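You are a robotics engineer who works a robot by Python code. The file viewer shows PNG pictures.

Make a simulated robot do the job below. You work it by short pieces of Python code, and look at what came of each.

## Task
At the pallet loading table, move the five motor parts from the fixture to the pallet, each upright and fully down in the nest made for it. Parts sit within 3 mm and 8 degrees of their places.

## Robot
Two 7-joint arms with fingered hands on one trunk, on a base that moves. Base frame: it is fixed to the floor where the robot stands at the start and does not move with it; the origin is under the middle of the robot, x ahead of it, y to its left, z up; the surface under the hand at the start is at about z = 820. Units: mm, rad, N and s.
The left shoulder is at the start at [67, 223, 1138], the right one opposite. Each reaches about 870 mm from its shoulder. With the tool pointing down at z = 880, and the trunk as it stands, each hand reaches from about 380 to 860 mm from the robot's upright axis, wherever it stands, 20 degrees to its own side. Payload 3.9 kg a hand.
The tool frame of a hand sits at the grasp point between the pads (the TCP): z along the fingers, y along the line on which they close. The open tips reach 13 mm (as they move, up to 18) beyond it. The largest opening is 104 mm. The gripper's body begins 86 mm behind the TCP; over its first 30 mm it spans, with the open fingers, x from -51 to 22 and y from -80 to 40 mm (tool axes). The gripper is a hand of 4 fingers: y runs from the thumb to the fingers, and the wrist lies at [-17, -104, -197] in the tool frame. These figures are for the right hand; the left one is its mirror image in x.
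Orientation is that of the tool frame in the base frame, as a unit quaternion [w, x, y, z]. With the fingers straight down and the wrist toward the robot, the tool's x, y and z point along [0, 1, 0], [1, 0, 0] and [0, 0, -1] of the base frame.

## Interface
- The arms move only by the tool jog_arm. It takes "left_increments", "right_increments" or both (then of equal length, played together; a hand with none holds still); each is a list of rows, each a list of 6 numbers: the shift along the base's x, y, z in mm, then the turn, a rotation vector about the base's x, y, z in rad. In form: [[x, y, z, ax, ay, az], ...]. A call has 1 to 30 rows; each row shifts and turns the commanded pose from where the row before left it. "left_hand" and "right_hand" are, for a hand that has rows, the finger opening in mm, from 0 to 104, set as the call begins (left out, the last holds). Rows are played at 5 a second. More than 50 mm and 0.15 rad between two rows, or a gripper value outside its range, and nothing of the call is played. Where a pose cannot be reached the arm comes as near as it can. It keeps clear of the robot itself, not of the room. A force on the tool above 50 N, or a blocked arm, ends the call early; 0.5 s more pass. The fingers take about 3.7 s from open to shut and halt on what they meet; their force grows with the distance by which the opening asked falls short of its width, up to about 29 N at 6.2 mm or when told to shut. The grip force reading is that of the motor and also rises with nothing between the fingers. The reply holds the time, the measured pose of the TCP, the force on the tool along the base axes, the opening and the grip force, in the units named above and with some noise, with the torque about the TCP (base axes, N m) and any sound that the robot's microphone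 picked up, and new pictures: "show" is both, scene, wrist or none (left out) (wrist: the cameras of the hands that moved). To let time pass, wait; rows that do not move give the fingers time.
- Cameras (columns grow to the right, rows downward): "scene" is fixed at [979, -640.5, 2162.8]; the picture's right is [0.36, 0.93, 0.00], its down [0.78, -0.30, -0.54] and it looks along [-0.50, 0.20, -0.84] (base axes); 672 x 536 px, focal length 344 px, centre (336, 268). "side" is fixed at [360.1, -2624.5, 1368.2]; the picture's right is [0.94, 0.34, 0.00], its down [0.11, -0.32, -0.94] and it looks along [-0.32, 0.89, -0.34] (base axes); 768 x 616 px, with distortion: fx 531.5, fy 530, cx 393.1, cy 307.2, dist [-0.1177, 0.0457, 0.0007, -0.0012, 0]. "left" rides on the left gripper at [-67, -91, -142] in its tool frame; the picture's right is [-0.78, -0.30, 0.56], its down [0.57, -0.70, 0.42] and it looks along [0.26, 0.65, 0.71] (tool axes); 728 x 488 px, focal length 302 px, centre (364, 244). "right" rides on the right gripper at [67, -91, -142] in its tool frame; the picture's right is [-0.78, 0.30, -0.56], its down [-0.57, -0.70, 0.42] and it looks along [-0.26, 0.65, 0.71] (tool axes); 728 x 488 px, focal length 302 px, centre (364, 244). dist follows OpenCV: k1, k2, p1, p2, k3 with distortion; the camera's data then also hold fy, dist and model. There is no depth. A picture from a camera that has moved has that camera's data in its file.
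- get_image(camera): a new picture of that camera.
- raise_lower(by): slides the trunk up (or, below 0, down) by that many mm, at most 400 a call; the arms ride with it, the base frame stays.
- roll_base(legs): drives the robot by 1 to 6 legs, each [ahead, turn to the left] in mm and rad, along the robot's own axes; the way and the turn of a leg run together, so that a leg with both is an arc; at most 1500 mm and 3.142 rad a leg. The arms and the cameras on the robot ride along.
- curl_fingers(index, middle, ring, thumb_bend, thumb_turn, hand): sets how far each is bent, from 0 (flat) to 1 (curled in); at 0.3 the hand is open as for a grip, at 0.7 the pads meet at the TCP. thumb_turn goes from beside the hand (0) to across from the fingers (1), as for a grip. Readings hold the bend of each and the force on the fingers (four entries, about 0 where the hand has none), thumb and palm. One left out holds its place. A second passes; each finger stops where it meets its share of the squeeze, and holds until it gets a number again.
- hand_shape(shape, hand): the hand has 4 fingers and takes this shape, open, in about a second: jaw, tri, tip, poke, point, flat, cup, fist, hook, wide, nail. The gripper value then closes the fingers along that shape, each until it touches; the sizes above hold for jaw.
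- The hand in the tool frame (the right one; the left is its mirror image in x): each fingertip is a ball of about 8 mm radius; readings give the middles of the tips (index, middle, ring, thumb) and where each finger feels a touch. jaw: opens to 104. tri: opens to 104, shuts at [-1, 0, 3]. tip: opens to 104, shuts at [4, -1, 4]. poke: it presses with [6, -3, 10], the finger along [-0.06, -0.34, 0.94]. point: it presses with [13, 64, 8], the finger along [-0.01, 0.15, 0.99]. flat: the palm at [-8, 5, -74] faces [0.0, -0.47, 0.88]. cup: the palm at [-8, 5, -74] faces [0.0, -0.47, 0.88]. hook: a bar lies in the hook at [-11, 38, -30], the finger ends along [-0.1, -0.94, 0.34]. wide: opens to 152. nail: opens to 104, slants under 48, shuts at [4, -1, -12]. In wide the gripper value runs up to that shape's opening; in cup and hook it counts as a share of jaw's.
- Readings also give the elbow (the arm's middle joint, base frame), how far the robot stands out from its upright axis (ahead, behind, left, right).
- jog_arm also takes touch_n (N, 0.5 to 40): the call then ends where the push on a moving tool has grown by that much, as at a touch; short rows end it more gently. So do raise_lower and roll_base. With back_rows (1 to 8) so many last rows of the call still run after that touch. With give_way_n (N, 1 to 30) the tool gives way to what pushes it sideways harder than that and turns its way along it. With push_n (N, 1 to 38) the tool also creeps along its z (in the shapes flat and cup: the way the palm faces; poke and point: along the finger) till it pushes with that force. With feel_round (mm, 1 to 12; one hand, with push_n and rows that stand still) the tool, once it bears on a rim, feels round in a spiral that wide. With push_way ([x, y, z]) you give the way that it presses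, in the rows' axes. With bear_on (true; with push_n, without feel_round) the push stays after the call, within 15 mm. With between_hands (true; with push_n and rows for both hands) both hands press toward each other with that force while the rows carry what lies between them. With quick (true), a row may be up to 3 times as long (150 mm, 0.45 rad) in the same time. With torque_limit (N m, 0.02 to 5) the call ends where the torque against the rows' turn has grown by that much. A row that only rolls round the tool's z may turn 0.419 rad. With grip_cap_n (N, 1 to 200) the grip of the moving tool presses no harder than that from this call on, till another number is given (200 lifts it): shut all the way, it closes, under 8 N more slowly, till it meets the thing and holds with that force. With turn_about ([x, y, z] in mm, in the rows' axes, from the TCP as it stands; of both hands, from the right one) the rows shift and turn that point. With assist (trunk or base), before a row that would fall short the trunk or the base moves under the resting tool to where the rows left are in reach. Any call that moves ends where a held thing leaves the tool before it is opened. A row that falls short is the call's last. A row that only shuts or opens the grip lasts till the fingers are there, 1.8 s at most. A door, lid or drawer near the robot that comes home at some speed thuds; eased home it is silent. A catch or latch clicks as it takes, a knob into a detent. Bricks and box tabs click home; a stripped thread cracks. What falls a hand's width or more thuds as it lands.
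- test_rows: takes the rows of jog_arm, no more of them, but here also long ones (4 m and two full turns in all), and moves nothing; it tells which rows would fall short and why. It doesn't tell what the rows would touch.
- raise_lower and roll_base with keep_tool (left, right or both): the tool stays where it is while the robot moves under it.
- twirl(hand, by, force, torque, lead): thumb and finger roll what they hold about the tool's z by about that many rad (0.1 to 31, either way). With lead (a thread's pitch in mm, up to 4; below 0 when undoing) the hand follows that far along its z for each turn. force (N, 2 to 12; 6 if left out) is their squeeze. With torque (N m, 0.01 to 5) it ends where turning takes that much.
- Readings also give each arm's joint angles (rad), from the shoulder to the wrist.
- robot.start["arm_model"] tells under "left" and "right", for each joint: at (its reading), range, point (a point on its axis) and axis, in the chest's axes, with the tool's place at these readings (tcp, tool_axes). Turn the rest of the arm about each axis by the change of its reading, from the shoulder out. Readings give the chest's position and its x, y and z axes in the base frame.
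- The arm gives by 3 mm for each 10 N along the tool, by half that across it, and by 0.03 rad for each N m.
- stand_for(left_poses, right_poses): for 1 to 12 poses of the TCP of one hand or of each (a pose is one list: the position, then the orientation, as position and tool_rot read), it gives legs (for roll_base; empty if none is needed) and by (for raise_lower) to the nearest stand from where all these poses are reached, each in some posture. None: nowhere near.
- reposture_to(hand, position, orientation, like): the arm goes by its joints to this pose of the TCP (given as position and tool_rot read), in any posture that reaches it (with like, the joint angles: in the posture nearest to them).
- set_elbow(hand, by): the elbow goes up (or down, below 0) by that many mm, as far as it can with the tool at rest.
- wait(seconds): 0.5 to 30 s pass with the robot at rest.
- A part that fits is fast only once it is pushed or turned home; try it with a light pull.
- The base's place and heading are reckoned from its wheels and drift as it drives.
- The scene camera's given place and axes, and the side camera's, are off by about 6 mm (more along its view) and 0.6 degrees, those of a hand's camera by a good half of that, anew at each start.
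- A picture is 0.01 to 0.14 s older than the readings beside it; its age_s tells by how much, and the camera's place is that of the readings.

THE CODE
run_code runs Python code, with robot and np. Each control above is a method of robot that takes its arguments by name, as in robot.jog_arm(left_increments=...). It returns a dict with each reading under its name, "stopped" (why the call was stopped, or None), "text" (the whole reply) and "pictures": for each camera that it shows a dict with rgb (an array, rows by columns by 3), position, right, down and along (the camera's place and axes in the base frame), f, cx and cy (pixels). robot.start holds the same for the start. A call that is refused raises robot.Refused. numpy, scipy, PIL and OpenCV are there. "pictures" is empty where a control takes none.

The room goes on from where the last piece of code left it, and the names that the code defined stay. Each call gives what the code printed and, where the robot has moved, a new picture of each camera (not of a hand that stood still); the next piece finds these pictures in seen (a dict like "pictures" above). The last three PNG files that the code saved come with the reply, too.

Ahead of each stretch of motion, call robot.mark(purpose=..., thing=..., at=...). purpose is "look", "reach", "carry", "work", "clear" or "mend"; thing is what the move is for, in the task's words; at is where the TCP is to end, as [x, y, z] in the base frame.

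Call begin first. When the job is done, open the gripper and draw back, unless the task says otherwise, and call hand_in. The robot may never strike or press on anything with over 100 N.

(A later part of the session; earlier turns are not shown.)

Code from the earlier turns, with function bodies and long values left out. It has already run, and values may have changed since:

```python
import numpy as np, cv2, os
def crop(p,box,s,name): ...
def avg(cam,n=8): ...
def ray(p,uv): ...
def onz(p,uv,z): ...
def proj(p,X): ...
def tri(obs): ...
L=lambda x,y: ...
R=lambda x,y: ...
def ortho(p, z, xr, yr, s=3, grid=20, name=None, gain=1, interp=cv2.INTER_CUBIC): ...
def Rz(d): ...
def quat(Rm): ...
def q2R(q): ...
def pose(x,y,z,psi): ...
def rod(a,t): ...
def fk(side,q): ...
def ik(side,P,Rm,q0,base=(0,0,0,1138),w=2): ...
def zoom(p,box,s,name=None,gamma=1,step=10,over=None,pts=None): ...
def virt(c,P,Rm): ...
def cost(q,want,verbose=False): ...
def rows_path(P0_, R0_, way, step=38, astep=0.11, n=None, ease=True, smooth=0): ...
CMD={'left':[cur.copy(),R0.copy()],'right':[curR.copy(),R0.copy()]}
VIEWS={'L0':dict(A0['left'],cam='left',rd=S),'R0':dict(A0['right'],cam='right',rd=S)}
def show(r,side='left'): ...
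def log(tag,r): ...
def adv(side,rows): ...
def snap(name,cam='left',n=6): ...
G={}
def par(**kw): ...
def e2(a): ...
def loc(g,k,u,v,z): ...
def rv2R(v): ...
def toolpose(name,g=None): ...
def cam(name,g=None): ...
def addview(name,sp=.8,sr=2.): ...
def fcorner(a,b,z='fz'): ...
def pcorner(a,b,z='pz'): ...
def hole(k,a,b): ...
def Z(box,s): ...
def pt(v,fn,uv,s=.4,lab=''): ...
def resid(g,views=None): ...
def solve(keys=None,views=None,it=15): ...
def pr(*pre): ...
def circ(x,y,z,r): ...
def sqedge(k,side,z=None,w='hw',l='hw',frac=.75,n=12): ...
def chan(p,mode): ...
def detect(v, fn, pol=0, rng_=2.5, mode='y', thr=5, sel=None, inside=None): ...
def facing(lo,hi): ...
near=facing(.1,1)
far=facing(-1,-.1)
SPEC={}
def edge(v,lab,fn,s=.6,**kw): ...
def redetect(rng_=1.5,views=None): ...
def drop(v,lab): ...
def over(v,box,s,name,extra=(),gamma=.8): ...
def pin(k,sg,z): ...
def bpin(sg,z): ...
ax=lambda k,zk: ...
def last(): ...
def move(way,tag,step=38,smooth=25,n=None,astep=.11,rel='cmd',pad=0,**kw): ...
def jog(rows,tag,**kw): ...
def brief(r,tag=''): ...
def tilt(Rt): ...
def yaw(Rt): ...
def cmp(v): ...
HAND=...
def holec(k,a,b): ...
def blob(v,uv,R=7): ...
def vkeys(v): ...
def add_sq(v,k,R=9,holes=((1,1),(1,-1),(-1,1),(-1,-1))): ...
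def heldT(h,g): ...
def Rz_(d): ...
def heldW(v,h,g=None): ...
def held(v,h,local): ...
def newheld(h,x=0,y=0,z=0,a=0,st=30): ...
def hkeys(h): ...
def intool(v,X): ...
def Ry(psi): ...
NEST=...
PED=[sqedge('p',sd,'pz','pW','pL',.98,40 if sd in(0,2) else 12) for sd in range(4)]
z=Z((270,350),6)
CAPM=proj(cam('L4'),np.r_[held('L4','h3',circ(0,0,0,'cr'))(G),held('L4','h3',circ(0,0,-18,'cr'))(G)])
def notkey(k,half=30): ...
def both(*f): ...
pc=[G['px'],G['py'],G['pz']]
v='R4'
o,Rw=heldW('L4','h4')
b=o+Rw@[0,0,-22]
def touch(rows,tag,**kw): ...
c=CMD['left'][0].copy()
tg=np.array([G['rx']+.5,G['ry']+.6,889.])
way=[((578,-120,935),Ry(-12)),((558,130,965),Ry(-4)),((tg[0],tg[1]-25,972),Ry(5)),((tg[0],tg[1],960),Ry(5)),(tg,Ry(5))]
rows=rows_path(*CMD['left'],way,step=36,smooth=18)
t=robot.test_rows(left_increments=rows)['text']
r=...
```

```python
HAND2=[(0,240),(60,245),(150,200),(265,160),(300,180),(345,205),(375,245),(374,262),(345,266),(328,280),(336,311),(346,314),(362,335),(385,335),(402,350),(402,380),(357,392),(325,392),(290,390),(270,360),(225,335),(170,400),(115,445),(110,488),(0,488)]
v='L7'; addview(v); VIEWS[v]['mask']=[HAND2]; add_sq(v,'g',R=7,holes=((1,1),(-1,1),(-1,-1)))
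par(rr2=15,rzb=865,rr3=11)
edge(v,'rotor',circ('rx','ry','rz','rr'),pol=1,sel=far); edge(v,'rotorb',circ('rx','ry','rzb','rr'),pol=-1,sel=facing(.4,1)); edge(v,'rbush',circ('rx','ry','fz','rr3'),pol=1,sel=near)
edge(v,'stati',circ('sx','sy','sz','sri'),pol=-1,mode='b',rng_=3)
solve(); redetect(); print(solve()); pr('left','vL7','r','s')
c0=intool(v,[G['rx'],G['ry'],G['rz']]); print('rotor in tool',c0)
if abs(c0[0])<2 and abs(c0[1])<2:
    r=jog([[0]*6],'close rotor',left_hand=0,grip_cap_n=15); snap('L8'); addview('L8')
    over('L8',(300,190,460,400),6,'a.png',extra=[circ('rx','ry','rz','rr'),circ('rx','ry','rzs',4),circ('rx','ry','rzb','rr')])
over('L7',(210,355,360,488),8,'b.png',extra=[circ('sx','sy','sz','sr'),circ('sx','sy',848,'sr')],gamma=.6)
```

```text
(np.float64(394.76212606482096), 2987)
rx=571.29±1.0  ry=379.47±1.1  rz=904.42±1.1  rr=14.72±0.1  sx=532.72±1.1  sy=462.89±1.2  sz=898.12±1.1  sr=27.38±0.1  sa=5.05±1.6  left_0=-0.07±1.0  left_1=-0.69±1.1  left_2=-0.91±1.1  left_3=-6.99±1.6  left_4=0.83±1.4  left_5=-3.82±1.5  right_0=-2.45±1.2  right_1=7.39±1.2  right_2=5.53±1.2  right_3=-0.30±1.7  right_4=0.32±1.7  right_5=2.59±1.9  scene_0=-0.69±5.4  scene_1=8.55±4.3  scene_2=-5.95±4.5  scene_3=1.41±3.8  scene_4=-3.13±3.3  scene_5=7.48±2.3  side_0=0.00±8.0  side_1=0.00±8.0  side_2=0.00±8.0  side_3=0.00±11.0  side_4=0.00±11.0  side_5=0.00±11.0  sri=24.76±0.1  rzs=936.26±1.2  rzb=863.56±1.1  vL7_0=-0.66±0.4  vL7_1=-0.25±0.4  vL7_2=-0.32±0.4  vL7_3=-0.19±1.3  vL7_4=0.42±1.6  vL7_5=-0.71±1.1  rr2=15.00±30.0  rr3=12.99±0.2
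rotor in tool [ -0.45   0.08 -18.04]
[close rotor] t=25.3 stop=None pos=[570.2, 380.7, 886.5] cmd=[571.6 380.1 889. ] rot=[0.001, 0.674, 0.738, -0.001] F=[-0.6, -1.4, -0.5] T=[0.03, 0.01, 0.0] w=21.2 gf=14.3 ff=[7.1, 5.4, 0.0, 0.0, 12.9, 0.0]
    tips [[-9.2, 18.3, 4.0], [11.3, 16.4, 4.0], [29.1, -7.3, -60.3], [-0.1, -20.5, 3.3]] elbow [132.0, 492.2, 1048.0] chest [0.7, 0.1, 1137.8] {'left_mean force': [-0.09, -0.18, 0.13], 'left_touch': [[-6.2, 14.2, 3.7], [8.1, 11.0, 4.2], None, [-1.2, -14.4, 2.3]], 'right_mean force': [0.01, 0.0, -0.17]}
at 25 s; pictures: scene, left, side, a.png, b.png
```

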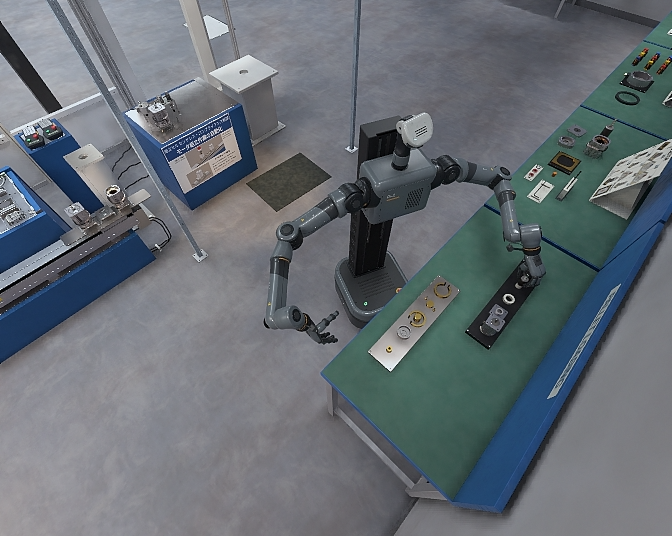

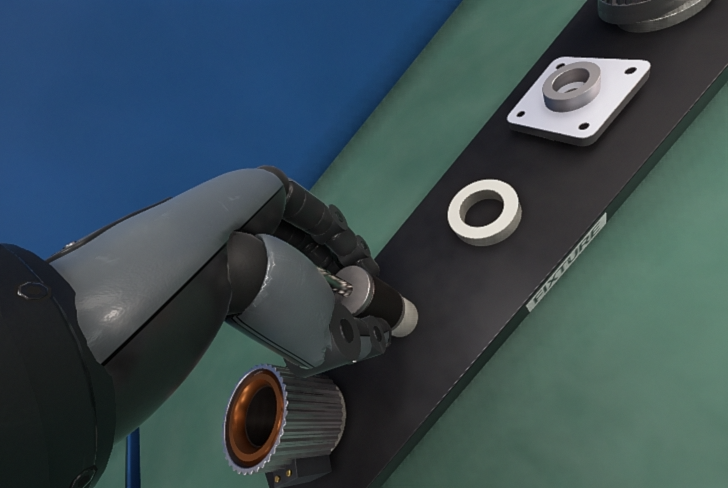

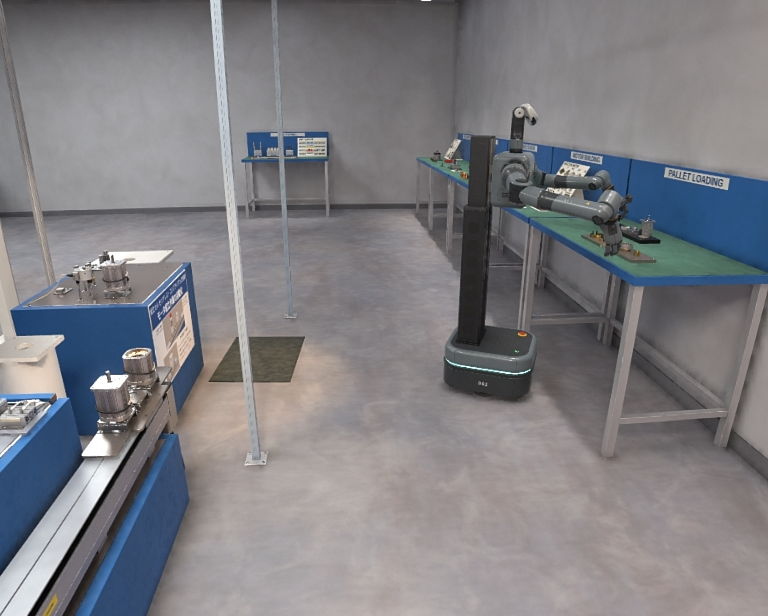

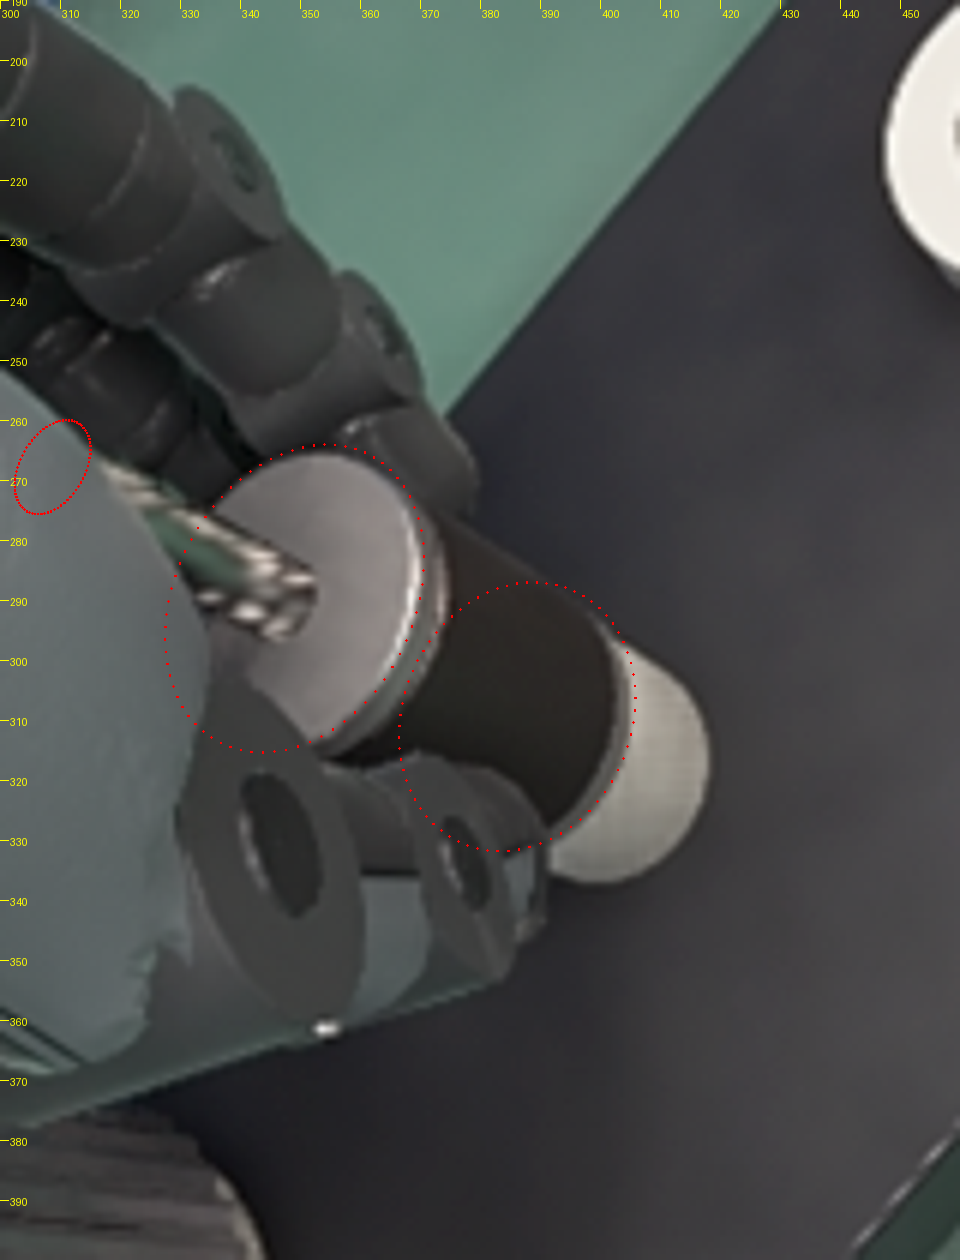

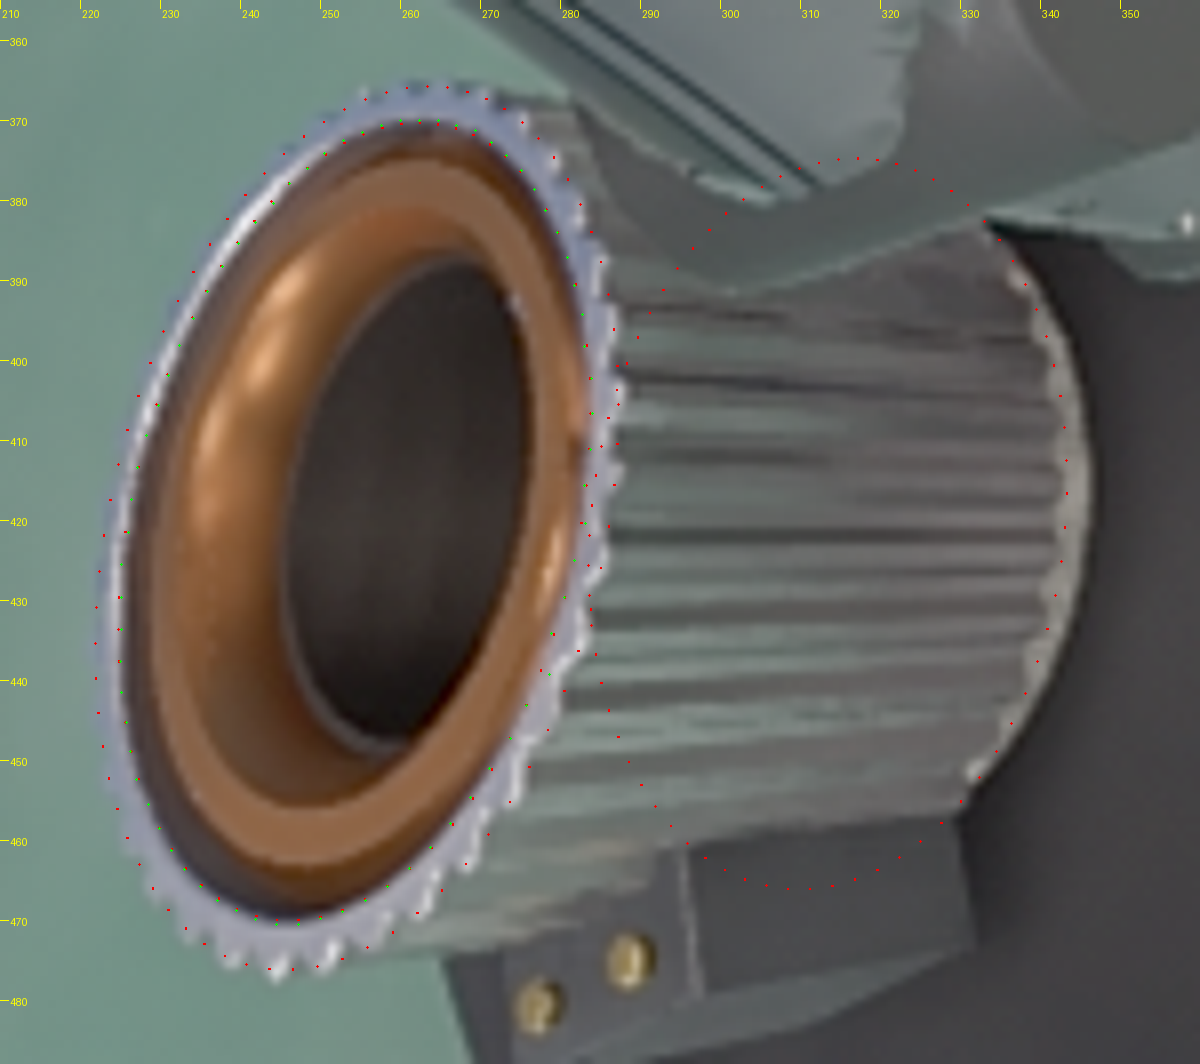

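```python
c=CMD['left'][0].copy(); tg=np.array([G['Ex']+.5,G['Ey']+.3,912])
way=[((c[0],c[1],940),Ry(5)),((560,130,950),Ry(-8)),((tg[0]-7,tg[1]+45,940),Ry(-30)),((tg[0],tg[1],930),Ry(-30)),(tg,Ry(-30))]
rows=[[0,0,5,0,0,0],[0,0,9,0,0,0]]+rows_path(c+[0,0,14],CMD['left'][1],way,step=36,smooth=18); print(len(rows)); print((CMD['left'][0]+np.cumsum(np.array(rows)[:,:3],0)).round(1).tolist())
t=robot.test_rows(left_increments=rows+[[0,0,-32,0,0,0]])['text']; print(t)
if t.startswith('every row'):
    robot.mark(purpose='carry',thing='motor part: rotor',at=[float(tg[0]),float(tg[1]),880])
    r=jog(rows,'carry rotor'); snap('L9'); snap('R9','right'); cmp('L9'); print(r['right_position'],r['left_joint angles'])
    addview('L9'); addview('R9'); newheld('h9',-.6,.7,-18)
    HR=[held('L9','h9',circ(0,0,z_,r_)) for z_,r_ in [(0,14.7),(-41,14.7),(32,4),(-57,4)]]
    over('L9',(300,220,460,400),6,'a.png',extra=HR+NEST[8:10])
    over('R9',(30,170,220,290),8,'b.png',extra=HR+NEST[8:10])
```

```text
24
[[571.6, 380.1, 894.0], [571.6, 380.1, 903.0], [571.6, 380.1, 915.0], [571.3, 374.5, 936.6], [569.8, 342.3, 941.5], [568.2, 307.4, 942.9], [566.5, 271.5, 944.3], [564.9, 235.6, 945.8], [563.3, 200.8, 947.2], [561.6, 164.9, 948.6], [560.9, 130.0, 949.7], [565.4, 94.5, 949.0], [570.6, 60.0, 948.1], [576.0, 24.5, 947.1], [581.4, -11.0, 946.1], [586.6, -45.5, 945.1], [592.0, -81.0, 944.2], [597.2, -115.5, 943.2], [602.6, -151.0, 942.2], [608.0, -186.5, 941.2], [613.2, -221.0, 940.1], [618.6, -255.8, 934.5], [621.4, -273.9, 922.3], [621.7, -275.9, 912.0]]
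every row is in reach
left fingertips at the last pose, as now bent (base frame): [[633.0, -291.0, 874.0], [641.0, -274.0, 874.0], [630.0, -246.0, 938.0], [604.0, -265.0, 875.0]]
[carry rotor] t=30.6 stop=None pos=[620.4, -275.8, 908.2] cmd=[ 621.7 -275.9  912. ] rot=[0.001, 0.866, 0.5, -0.003] F=[-0.6, -1.3, -1.5] T=[0.0, 0.01, -0.01] w=20.4 gf=15.6 ff=[8.0, 6.5, 0.0, 0.1, 14.0, 0.0]
    tips [[-9.2, 18.3, 4.0], [10.6, 15.7, 4.1], [30.0, -4.6, -64.6], [-0.1, -20.5, 3.3]] elbow [341.5, 84.4, 1100.1] chest [1.0, -0.2, 1137.5] {'left_touch': [[-6.8, 13.5, 3.8], [9.1, 12.1, 4.1], None, [-0.6, -15.0, 2.9]]}
L9 rd [620.4, -275.8, 908.2] [-4.7  4.2] -30.0 | pic [-0.12  1.18  1.97] [-2.8  3.5] -29.87 | fk [1.33 1.16 0.3 ] [-2.2  1.1] -29.96 | cmd [ 1.29 -0.08  3.8 ]
[489.9, -453.1, 935.9] [1.473, -0.122, -1.203, 0.846, 0.871, -1.051, 0.831]
at 31 s; pictures: scene, left, side, a.png, b.png
```

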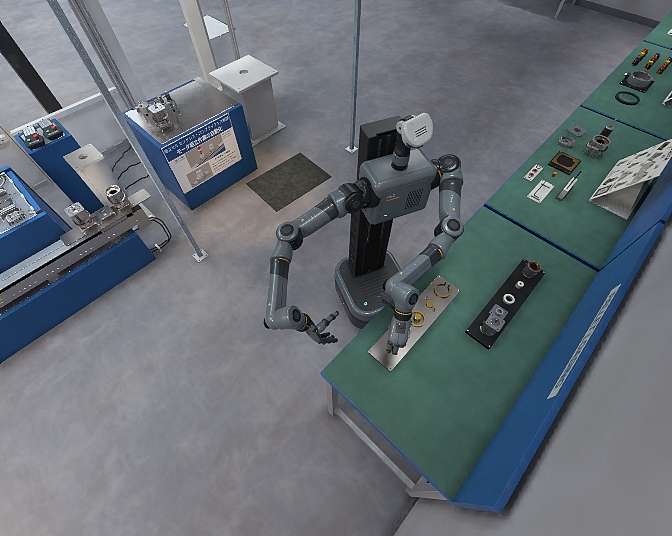

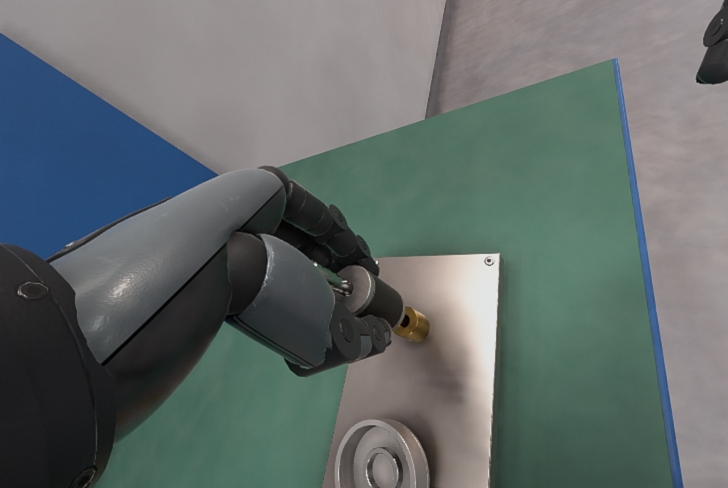

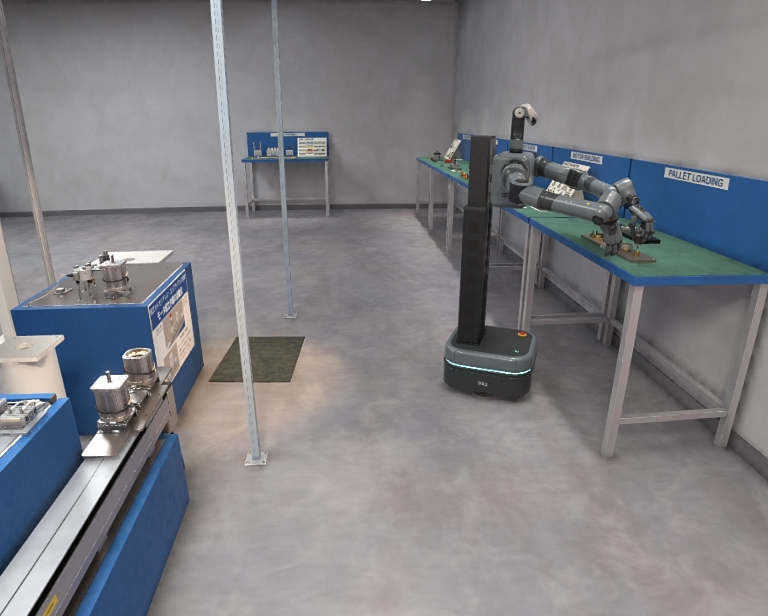

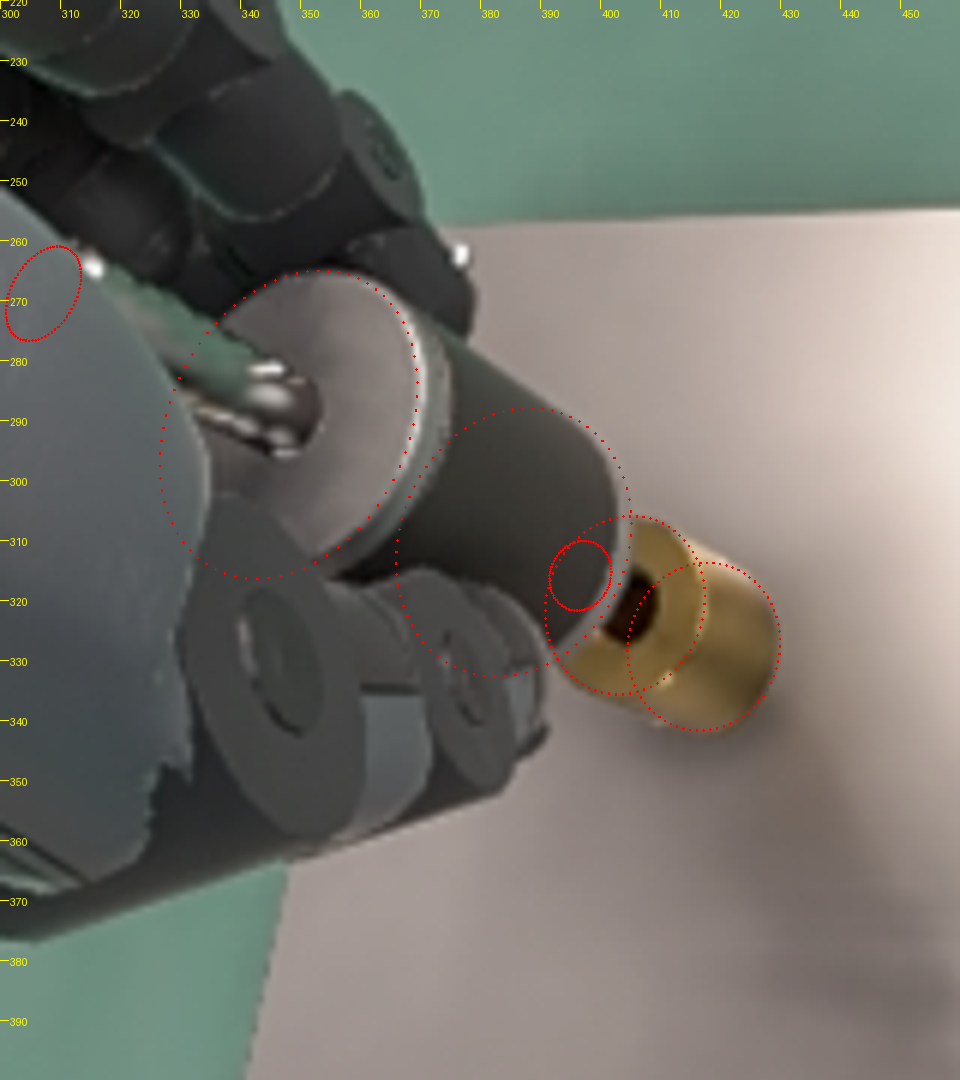

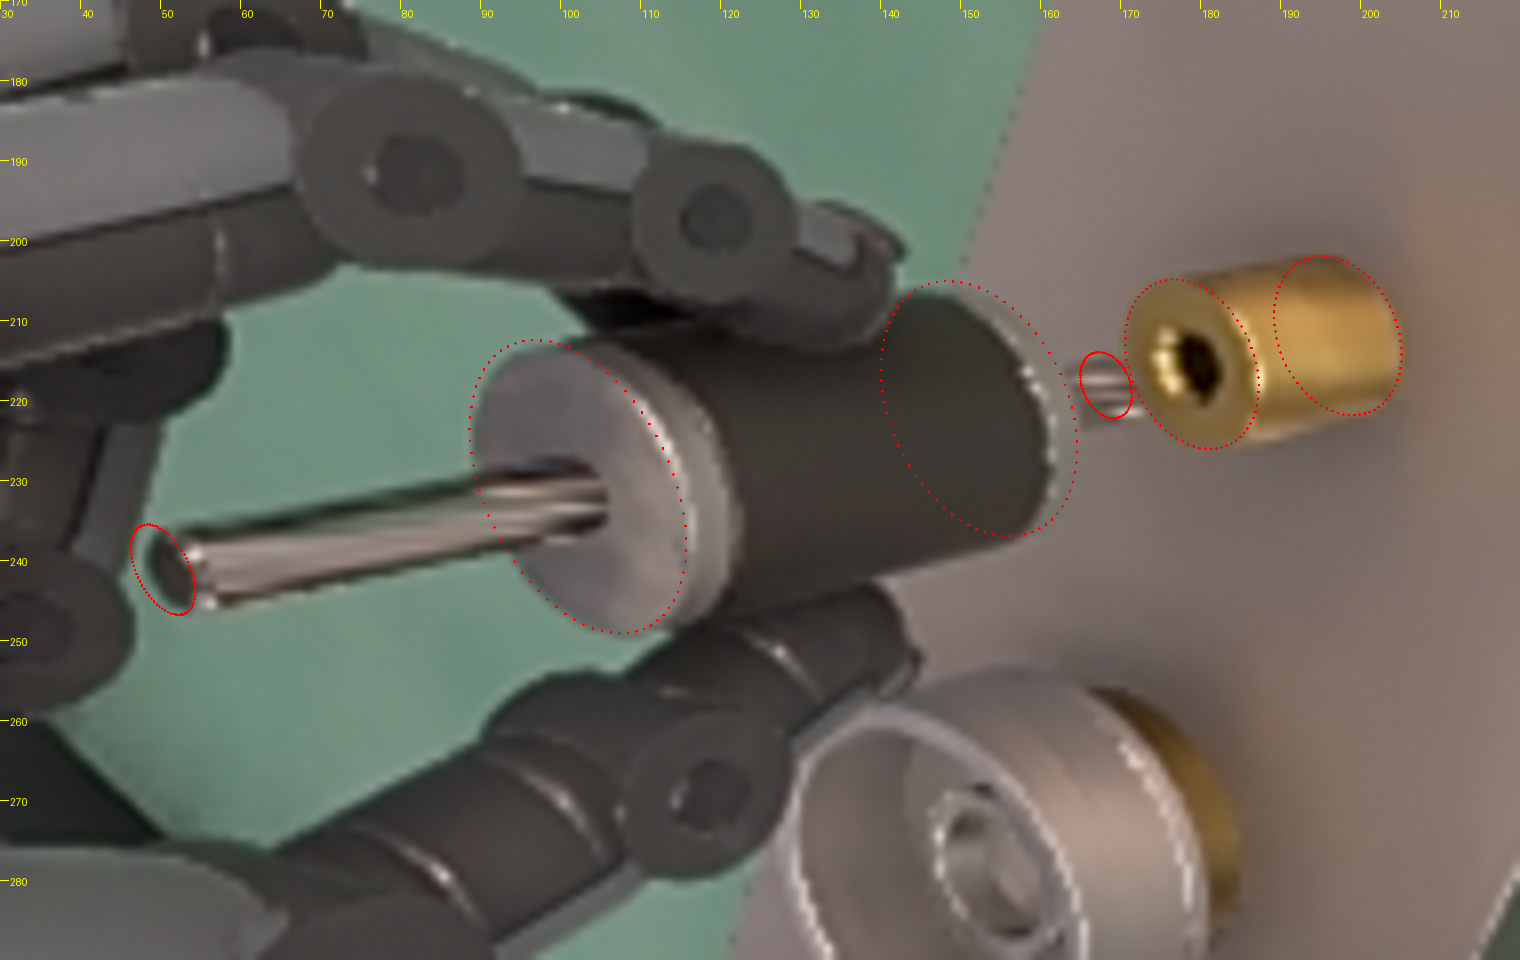

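```python
def silh(v,axfn,r,sg,n=12):
    # axfn(g)-> 2x3 ends of the axis; outline of the cylinder as seen from view v
    t=np.linspace(0,1,n)[:,None]; cpos=cam(v)['position']
    def fn(g):
        a,b=axfn(g); rr_=g[r] if isinstance(r,str) else r
        d=(b-a)/np.linalg.norm(b-a); w=cpos-a; w=w-d*(w@d); D=np.linalg.norm(w); w/=D; s=np.cross(d,w)
        return a+t*(b-a)+rr_*(w*rr_/D+sg*s*np.sqrt(1-(rr_/D)**2))
    return fn
def addsil(v,lab,axfn,r,sgs=(1,-1),**kw):
    for sg in sgs: edge(v,f'{lab}{sg}',silh(v,axfn,r,sg),inside=axfn(G).mean(0),**kw)
def hax(v,h,z0,z1): return held(v,h,[[0,0,z0],[0,0,z1]])
def wax(k,z0,z1): return lambda g:np.array([[g[k+'x'],g[k+'y'],g[z0]+1],[g[k+'x'],g[k+'y'],g[z1]-1]])
v='L9'; VIEWS[v]['mask']=[[(0,240),(265,160),(345,205),(380,260),(380,277),(362,262),(340,262),(330,285),(336,302),(350,312),(375,313),(392,330),(392,350),(290,380),(0,488)]]
edge(v,'Ebot',circ('Ex','Ey','pz','Er'),pol=-1,mode='b',sel=near); addsil(v,'Es',wax('E','pz','Ez'),'Er',pol=1,mode='gold')
for sd in (2,3): edge(v,f'pe{sd}',PED[sd],pol=1,mode='y',inside=pc,thr=8)
edge(v,'pe0',PED[0],pol=1,mode='rg',inside=pc,thr=8,sel=lambda X,uv,c:uv[:,1]>370)
par(rq=4,rl=41)
edge(v,'rt',held(v,'h9',circ(0,0,0,'rr')),pol=1,sel=far)
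for sg in (1,-1):
    if proj(cam(v),silh(v,hax(v,'h9',-14,-37),15,sg)(G))[:,1].mean()<300: addsil(v,'rs',hax(v,'h9',-16,-37),'rr2',(sg,),pol=-1,s=.4)
par(rl2=38)
edge(v,'rb',held(v,'h9',circ(0,0,lambda g:-g['rl2'],'rr2')),pol=-1,sel=facing(.3,1))
v='R9'
edge(v,'Etop',circ('Ex','Ey','Ez','Er'),.7,pol=1,mode='gold',sel=far); edge(v,'Ebot',circ('Ex','Ey','pz','Er'),.7,pol=-1,mode='b',sel=near); addsil(v,'Es',wax('E','pz','Ez'),'Er',pol=1,mode='gold')
edge(v,'pe0',PED[0],pol=1,mode='rg',inside=pc,thr=8,sel=lambda X,uv,c:(uv[:,1]<200))
edge(v,'rt',held('L9','h9',circ(0,0,0,'rr')),pol=1,mode='rg',sel=both(far,lambda X,uv,c:(uv[:,1]<227)|(uv[:,1]>240)))
edge(v,'rb',held('L9','h9',circ(0,0,lambda g:-g['rl2'],'rr2')),pol=-1,sel=facing(.1,1))
addsil(v,'rs',hax('L9','h9',-28,-37),'rr2',pol=-1,s=.6,thr=15)
pt(v,held('L9','h9',lambda g:np.array([0,0,g['rzs']-g['rz']])),Z((30,170),8)(174,569),.6)
solve(); redetect(); print(solve()); pr('left','vL9','vR9','h9','E','rr','rl')
o,Rw=heldW('L9','h9'); b=o+Rw@[0,0,-58]; print('top',o,'axis',Rw[:,2]*1000,'tip',b,'delta',G['Ex']-b[0],G['Ey']-b[1])
def vline(k,z0,z1): return np.stack([np.full(40,G[k+'x']),np.full(40,G[k+'y']),np.linspace(z0,z1,40)],1)
over('L9',(320,250,440,350),10,'a.png',extra=HR+NEST[8:10]+[vline('E',835,950)])
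over('R9',(40,190,210,260),9,'b.png',extra=HR+NEST[8:10]+[vline('E',835,960)])
```

```text
(np.float64(456.68230969890914), 3276)
rr=14.70±0.1  left_0=-0.18±0.9  left_1=-0.62±0.9  left_2=-0.83±1.0  left_3=-7.22±1.5  left_4=0.43±1.4  left_5=-3.83±1.4  Ex=621.27±1.1  Ey=-276.06±0.9  Ez=856.72±0.9  Er=10.55±0.1  Eri=5.00±30.0  rr2=14.78±0.1  rr3=12.98±0.2  vL9_0=-0.32±0.5  vL9_1=-0.02±0.6  vL9_2=0.50±0.5  vL9_3=-0.13±1.8  vL9_4=-0.38±1.8  vL9_5=-0.27±1.6  vR9_0=0.00±0.5  vR9_1=-0.25±0.6  vR9_2=0.30±0.6  vR9_3=0.15±1.8  vR9_4=0.62±1.7  vR9_5=-0.39±1.8  h9_x=-0.96±1.0  h9_y=0.91±1.0  h9_z=-17.37±1.0  h9_rx=13.15±5.6  h9_ry=15.56±8.8  h9_a=0.09±9.8  rl=41.00±30.0  rl2=37.22±0.3
top [ 620.45 -277.06  926.07] axis [  6.8  -17.12 999.83] tip [ 620.06 -276.07  868.08] delta 1.2099237896702562 0.0035603196748752453
at 31 s; pictures: a.png, b.png
```

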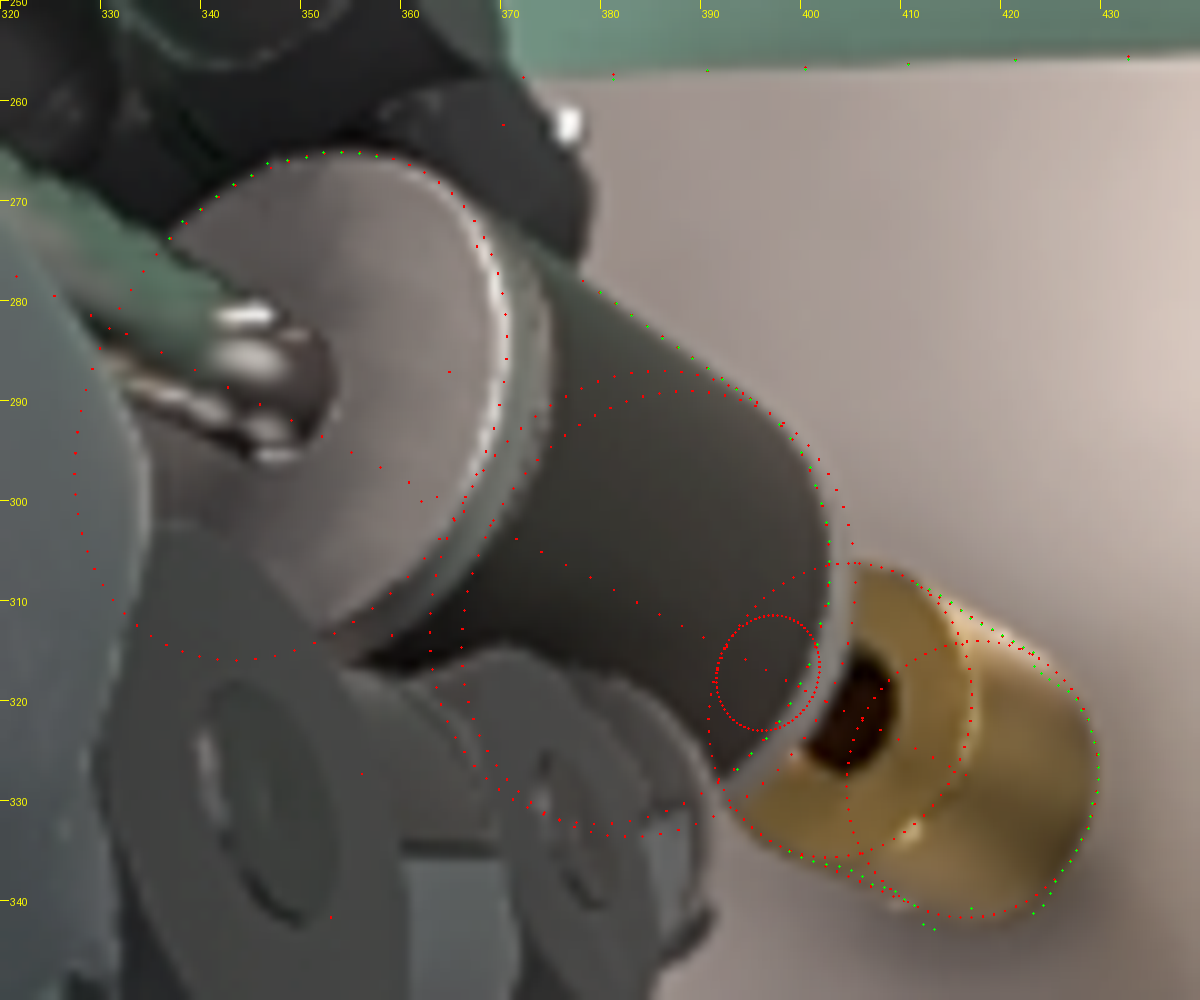

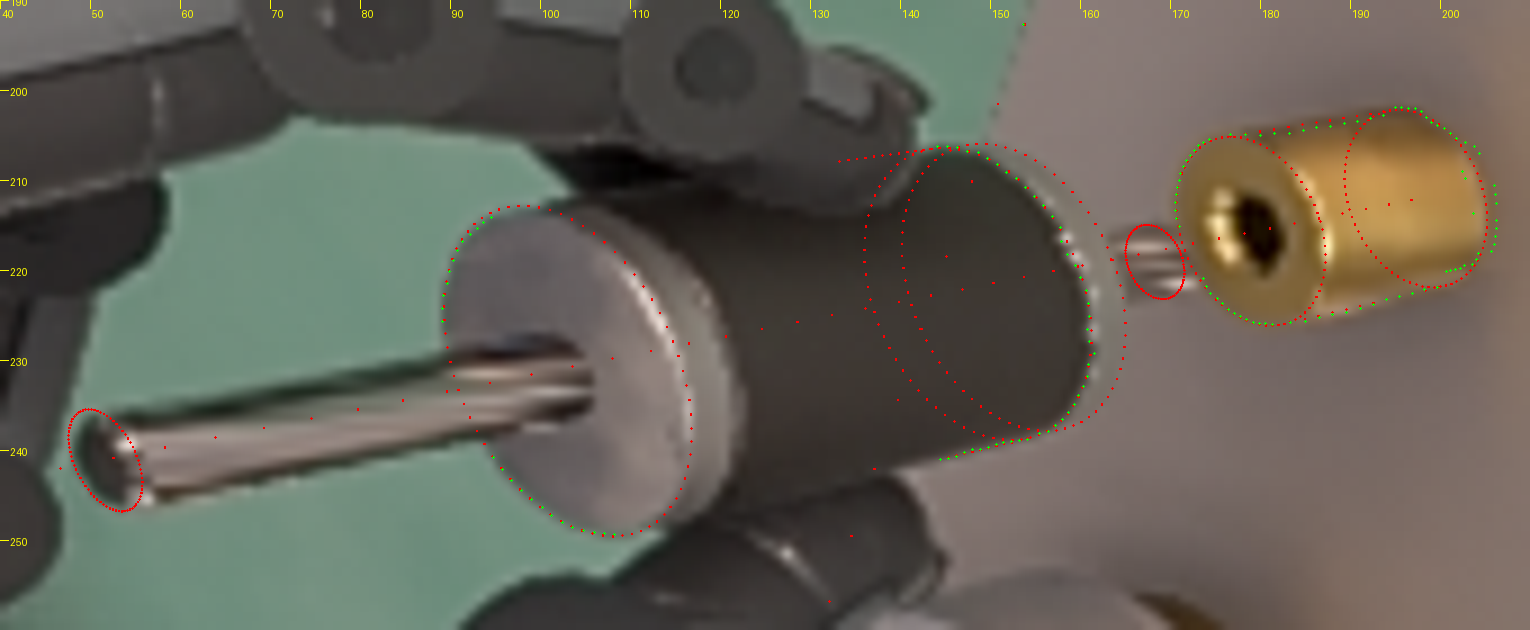

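```python
rows=[[1.1,.2,-3,0,0,0]]+[[0,0,-2.5,0,0,0]]*8+[[0,0,-1.5,0,0,0]]*7
r=touch(rows,'set rotor',touch_n=5); snap('L10'); snap('R10','right')
VIEWS['R10']['same']='R9'
over('R10',(60,180,220,270),8,'c.png',extra=[circ('Ex','Ey',856.7+41.4,'rr'),circ('Ex','Ey','Ez','rr'),circ('Ex','Ey',856.7+73.2,4)])
```

```text
[set rotor] t=34.4 stop=stopped in row 16 (left hand): the force on the tool changed by as much as was asked; the commanded pose now lies on the row's line, as far along as the tool got pos=[622.0, -275.2, 881.4] cmd=[ 622.8 -275.7  885.2] rot=[0.002, 0.866, 0.5, -0.002] F=[-0.4, -0.5, 1.1] T=[-0.02, -0.01, 0.05] w=20.7 gf=14.7 ff=[8.2, 6.7, 0.1, 0.1, 15.1, 0.0]
    tips [[-9.2, 18.3, 4.0], [10.6, 15.7, 4.1], [30.0, -4.6, -64.6], [-0.1, -20.5, 3.3]] elbow [348.4, 80.4, 1134.7] chest [0.2, -0.8, 1138.9] {'left_touch': [[-6.7, 13.4, 3.7], [8.6, 11.9, 5.0], None, [-1.6, -14.1, 2.0]], 'stopped in row 16 (left hand)': "the force on the tool changed by as much as was asked; the commanded pose now lies on the row's line, as far along as the tool got"}
at 34 s; pictures: scene, left, side, c.png
```

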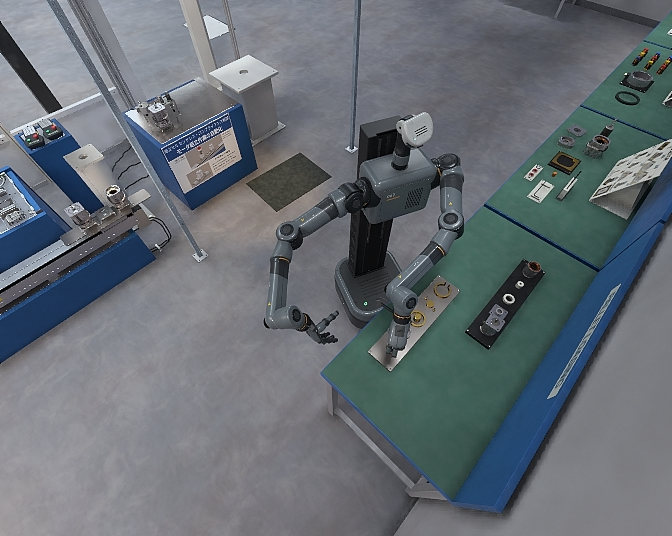

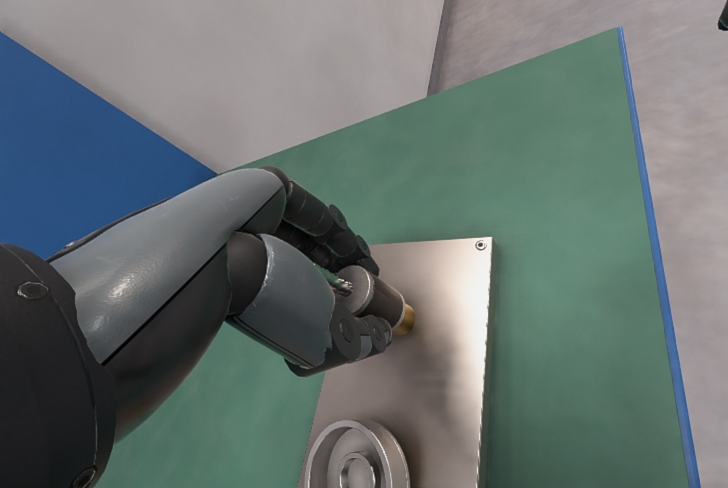

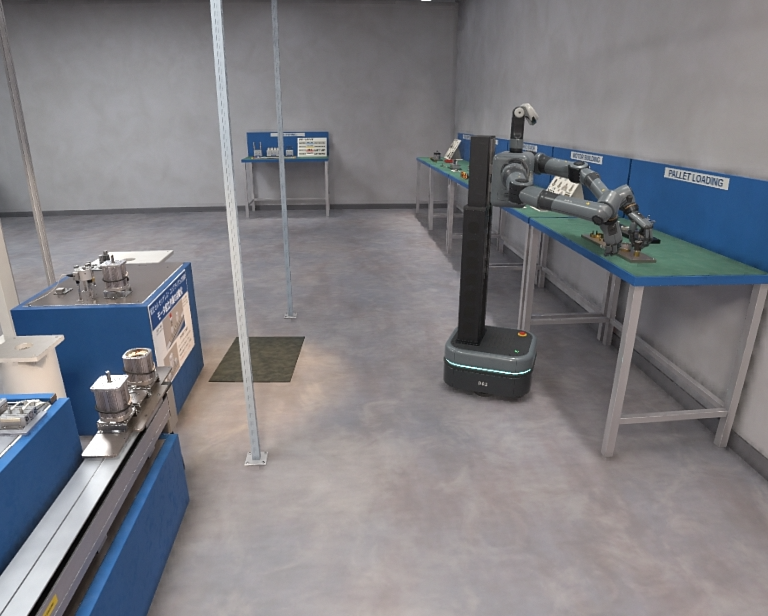

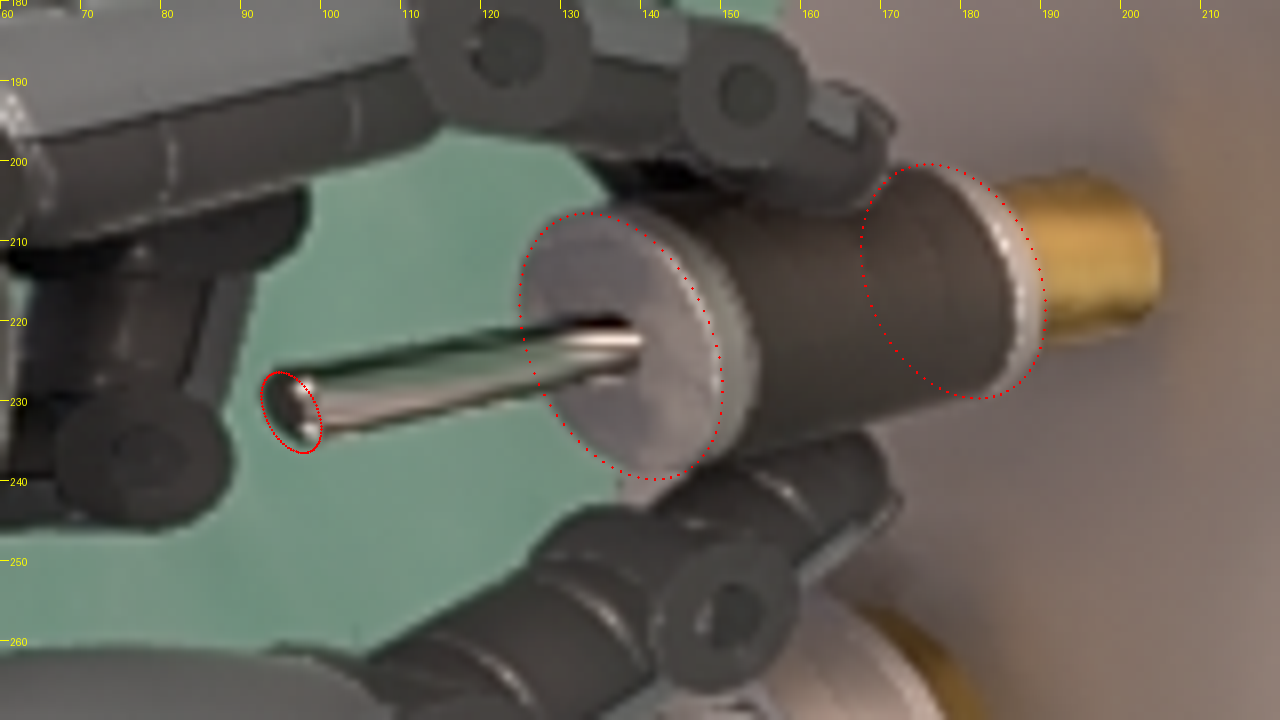

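```python
z=Z((210,355),8); pt('L7',lambda g:loc(g,'s',g['tu'],g['tv'],g['tzs']),z(537,1006),.4); pt('L7',lambda g:loc(g,'s',g['tu'],-g['tv'],g['tzs']),z(628,961),.4)
par(bu=-36,bv=9.5,bz=880,szb=848)
pt('L7',lambda g:loc(g,'s',g['bu'],-g['bv'],g['bz']),z(699,998),.6); pt('L7',lambda g:loc(g,'s',g['bu'],-g['bv'],g['szb']),z(976,944),.8)
print(solve()); pr('s','t','b','C')
c=CMD['left'][0].copy(); rot=(G['Ca']-180-G['sa']); print('turn',rot)
psiS=-55
tg=np.array([G['sx']+.6,G['sy']+.3,889.5])
up=[[0]*6]*3+[[0,0,8,0,0,0],[0,0,22,0,0,0],[0,0,24,0,0,0],[0,0,14,0,0,0]]
way=[((560,100,955),Ry(-42)),((tg[0]+3,tg[1]-45,935),Ry(psiS)),((tg[0],tg[1],925),Ry(psiS)),(tg,Ry(psiS))]
rows=rows_path(c+[0,0,68],CMD['left'][1],way,step=38,smooth=15); print(len(rows)); print((c+[0,0,68]+np.cumsum(np.array(rows)[:,:3],0)).round(1).tolist())
nxt=[[0,0,55,0,0,0],[G['Cx']-tg[0],G['Cy']-tg[1],0,0,0,np.radians(rot)],[0,0,-70,0,0,0]]
print(robot.test_rows(left_increments=[[0,0,68,0,0,0]]+rows+nxt)['text'])
```

```text
(np.float64(457.77734002159275), 3284)
tz=821.50±1.0  sx=532.77±1.0  sy=462.88±1.1  sz=898.05±1.0  sr=27.39±0.1  sa=4.75±0.6  scene_0=-0.83±5.3  scene_1=8.78±4.2  scene_2=-6.41±4.4  scene_3=1.25±3.8  scene_4=-3.10±3.3  scene_5=7.32±2.3  side_0=0.00±8.0  side_1=0.00±8.0  side_2=0.00±8.0  side_3=0.00±11.0  side_4=0.00±11.0  side_5=0.00±11.0  sri=24.76±0.1  tu=-31.26±0.2  tv=4.54±0.2  tzs=879.98±1.1  tum=-31.51±0.1  tvm=2.98±0.1  tzm=880.76±1.0  Cx=544.09±0.9  Cy=-108.88±0.9  Cz=843.88±0.9  Cr=35.89±0.1  Cri=28.38±0.1  Ca=260.21±0.3  Cpu=31.58±0.3  Cpv=12.51±0.2  Cpz=856.92±1.0  Cz2=864.59±1.0  Cr2=13.82±0.1  Cr3=14.96±0.1  bu=-34.94±2.7  bv=9.39±15.6  bz=878.86±16.4  szb=849.18±19.6
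turn 75.46364631718838
23
[[620.6, -262.9, 953.3], [616.0, -235.2, 953.4], [609.9, -198.8, 953.6], [603.8, -162.3, 953.7], [597.7, -125.8, 953.9], [591.6, -89.3, 954.1], [585.5, -52.8, 954.3], [579.4, -16.4, 954.4], [573.3, 20.1, 954.6], [567.3, 56.6, 954.8], [561.3, 93.1, 954.9], [557.9, 128.8, 953.2], [555.1, 165.6, 950.9], [552.4, 202.4, 948.6], [549.7, 239.2, 946.3], [546.9, 276.0, 943.9], [544.2, 312.8, 941.6], [541.5, 349.6, 939.3], [538.7, 386.4, 937.0], [536.1, 422.9, 933.7], [533.8, 456.7, 924.7], [533.4, 463.2, 902.3], [533.4, 463.2, 889.5]]
every row is in reach
left fingertips at the last pose, as now bent (base frame): [[564.0, -109.0, 867.0], [555.0, -92.0, 867.0], [528.0, -82.0, 935.0], [525.0, -115.0, 868.0]]
at 34 s; pictures: scene, side
```

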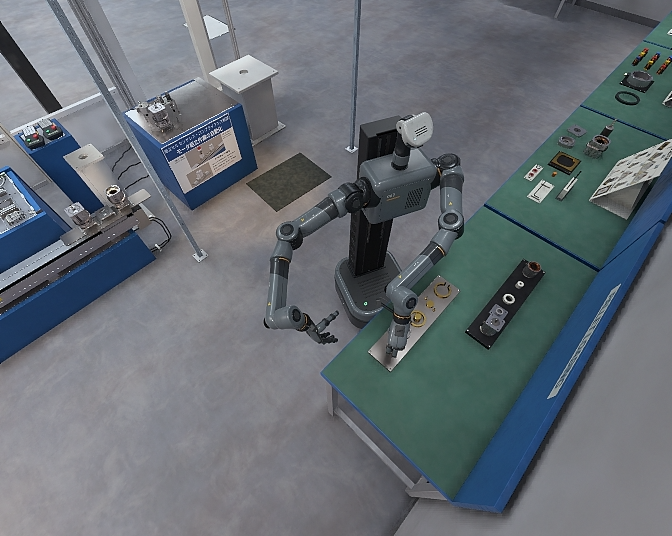

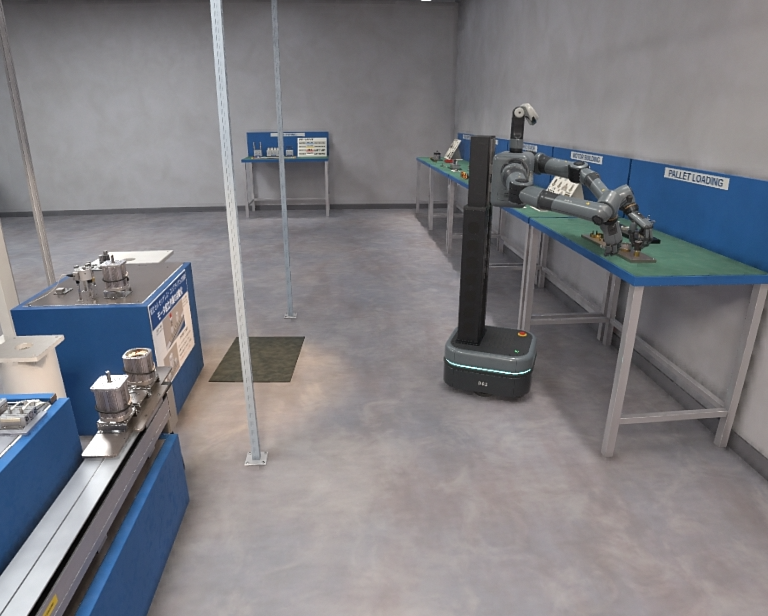

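```python
robot.mark(purpose='clear',thing='motor part: rotor',at=[float(c[0]),float(c[1]),float(c[2]+66)])
r=jog(up,'release rotor',left_hand=46); snap('L11')
if r['stopped'] is None and max(r['left_finger forces'])<.5 and r['left_position'][2]>946:
    robot.mark(purpose='reach',thing='motor part: stator',at=tg.tolist())
    r=jog(rows,'reach stator',left_hand=78); snap('L12'); snap('R12','right'); cmp('L12'); addview('L12'); print(r['left_joint angles'])
    over('R12',(78,190,218,445),5,'c.png',extra=[circ('Dx','Dy',865,'cr'),circ('Ex','Ey',856.7+41.4,'rr'),circ('Ex','Ey','Ez','rr'),circ('Ex','Ey',856.7+73.2,4)])
    over('L12',(300,190,480,410),6,'a.png',extra=[circ('sx','sy','sz','sri'),circ('sx','sy',848,'sr')])
```

```text
[release rotor] t=37.2 stop=None pos=[622.1, -275.4, 947.8] cmd=[ 622.8 -275.7  953.2] rot=[0.002, 0.866, 0.5, -0.001] F=[1.1, 0.7, -1.1] T=[0.02, 0.0, -0.01] w=45.0 gf=0.0 ff=[0.0, 0.0, 0.0, 0.0, 0.1, 0.1]
    tips [[-10.2, 30.5, 4.2], [10.9, 31.2, 4.6], [30.1, -7.6, -54.1], [0.8, -32.1, 3.1]] elbow [354.0, 90.4, 1177.3] chest [1.0, -0.7, 1143.1] {}
[reach stator] t=42.2 stop=None pos=[533.4, 464.2, 885.4] cmd=[533.4 463.2 889.5] rot=[0.0, 0.953, 0.303, -0.003] F=[-0.1, 0.2, 0.6] T=[0.03, 0.02, -0.03] w=80.1 gf=0.0 ff=[0.0, 0.0, 0.0, 0.0, 0.0, 0.1]
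    tips [[-11.3, 47.3, 4.1], [11.9, 47.4, 3.1], [30.1, -7.6, -54.1], [0.1, -48.3, 2.9]] elbow [168.4, 493.8, 1211.2] chest [0.9, 0.5, 1139.4] {}
L12 rd [533.4, 464.2, 885.4] [-1.8  5.7] -54.72 | pic [-1.02 -1.01  0.68] [-1.1  6.2] -54.86 | fk [0.97 0.01 0.36] [-2.7  4. ] -54.78 | cmd [-0.03 -1.02  4.1 ]
[1.239, 1.684, -1.518, 1.506, 2.471, -0.949, -1.211]
at 42 s; pictures: scene, left, side, c.png, a.png
```

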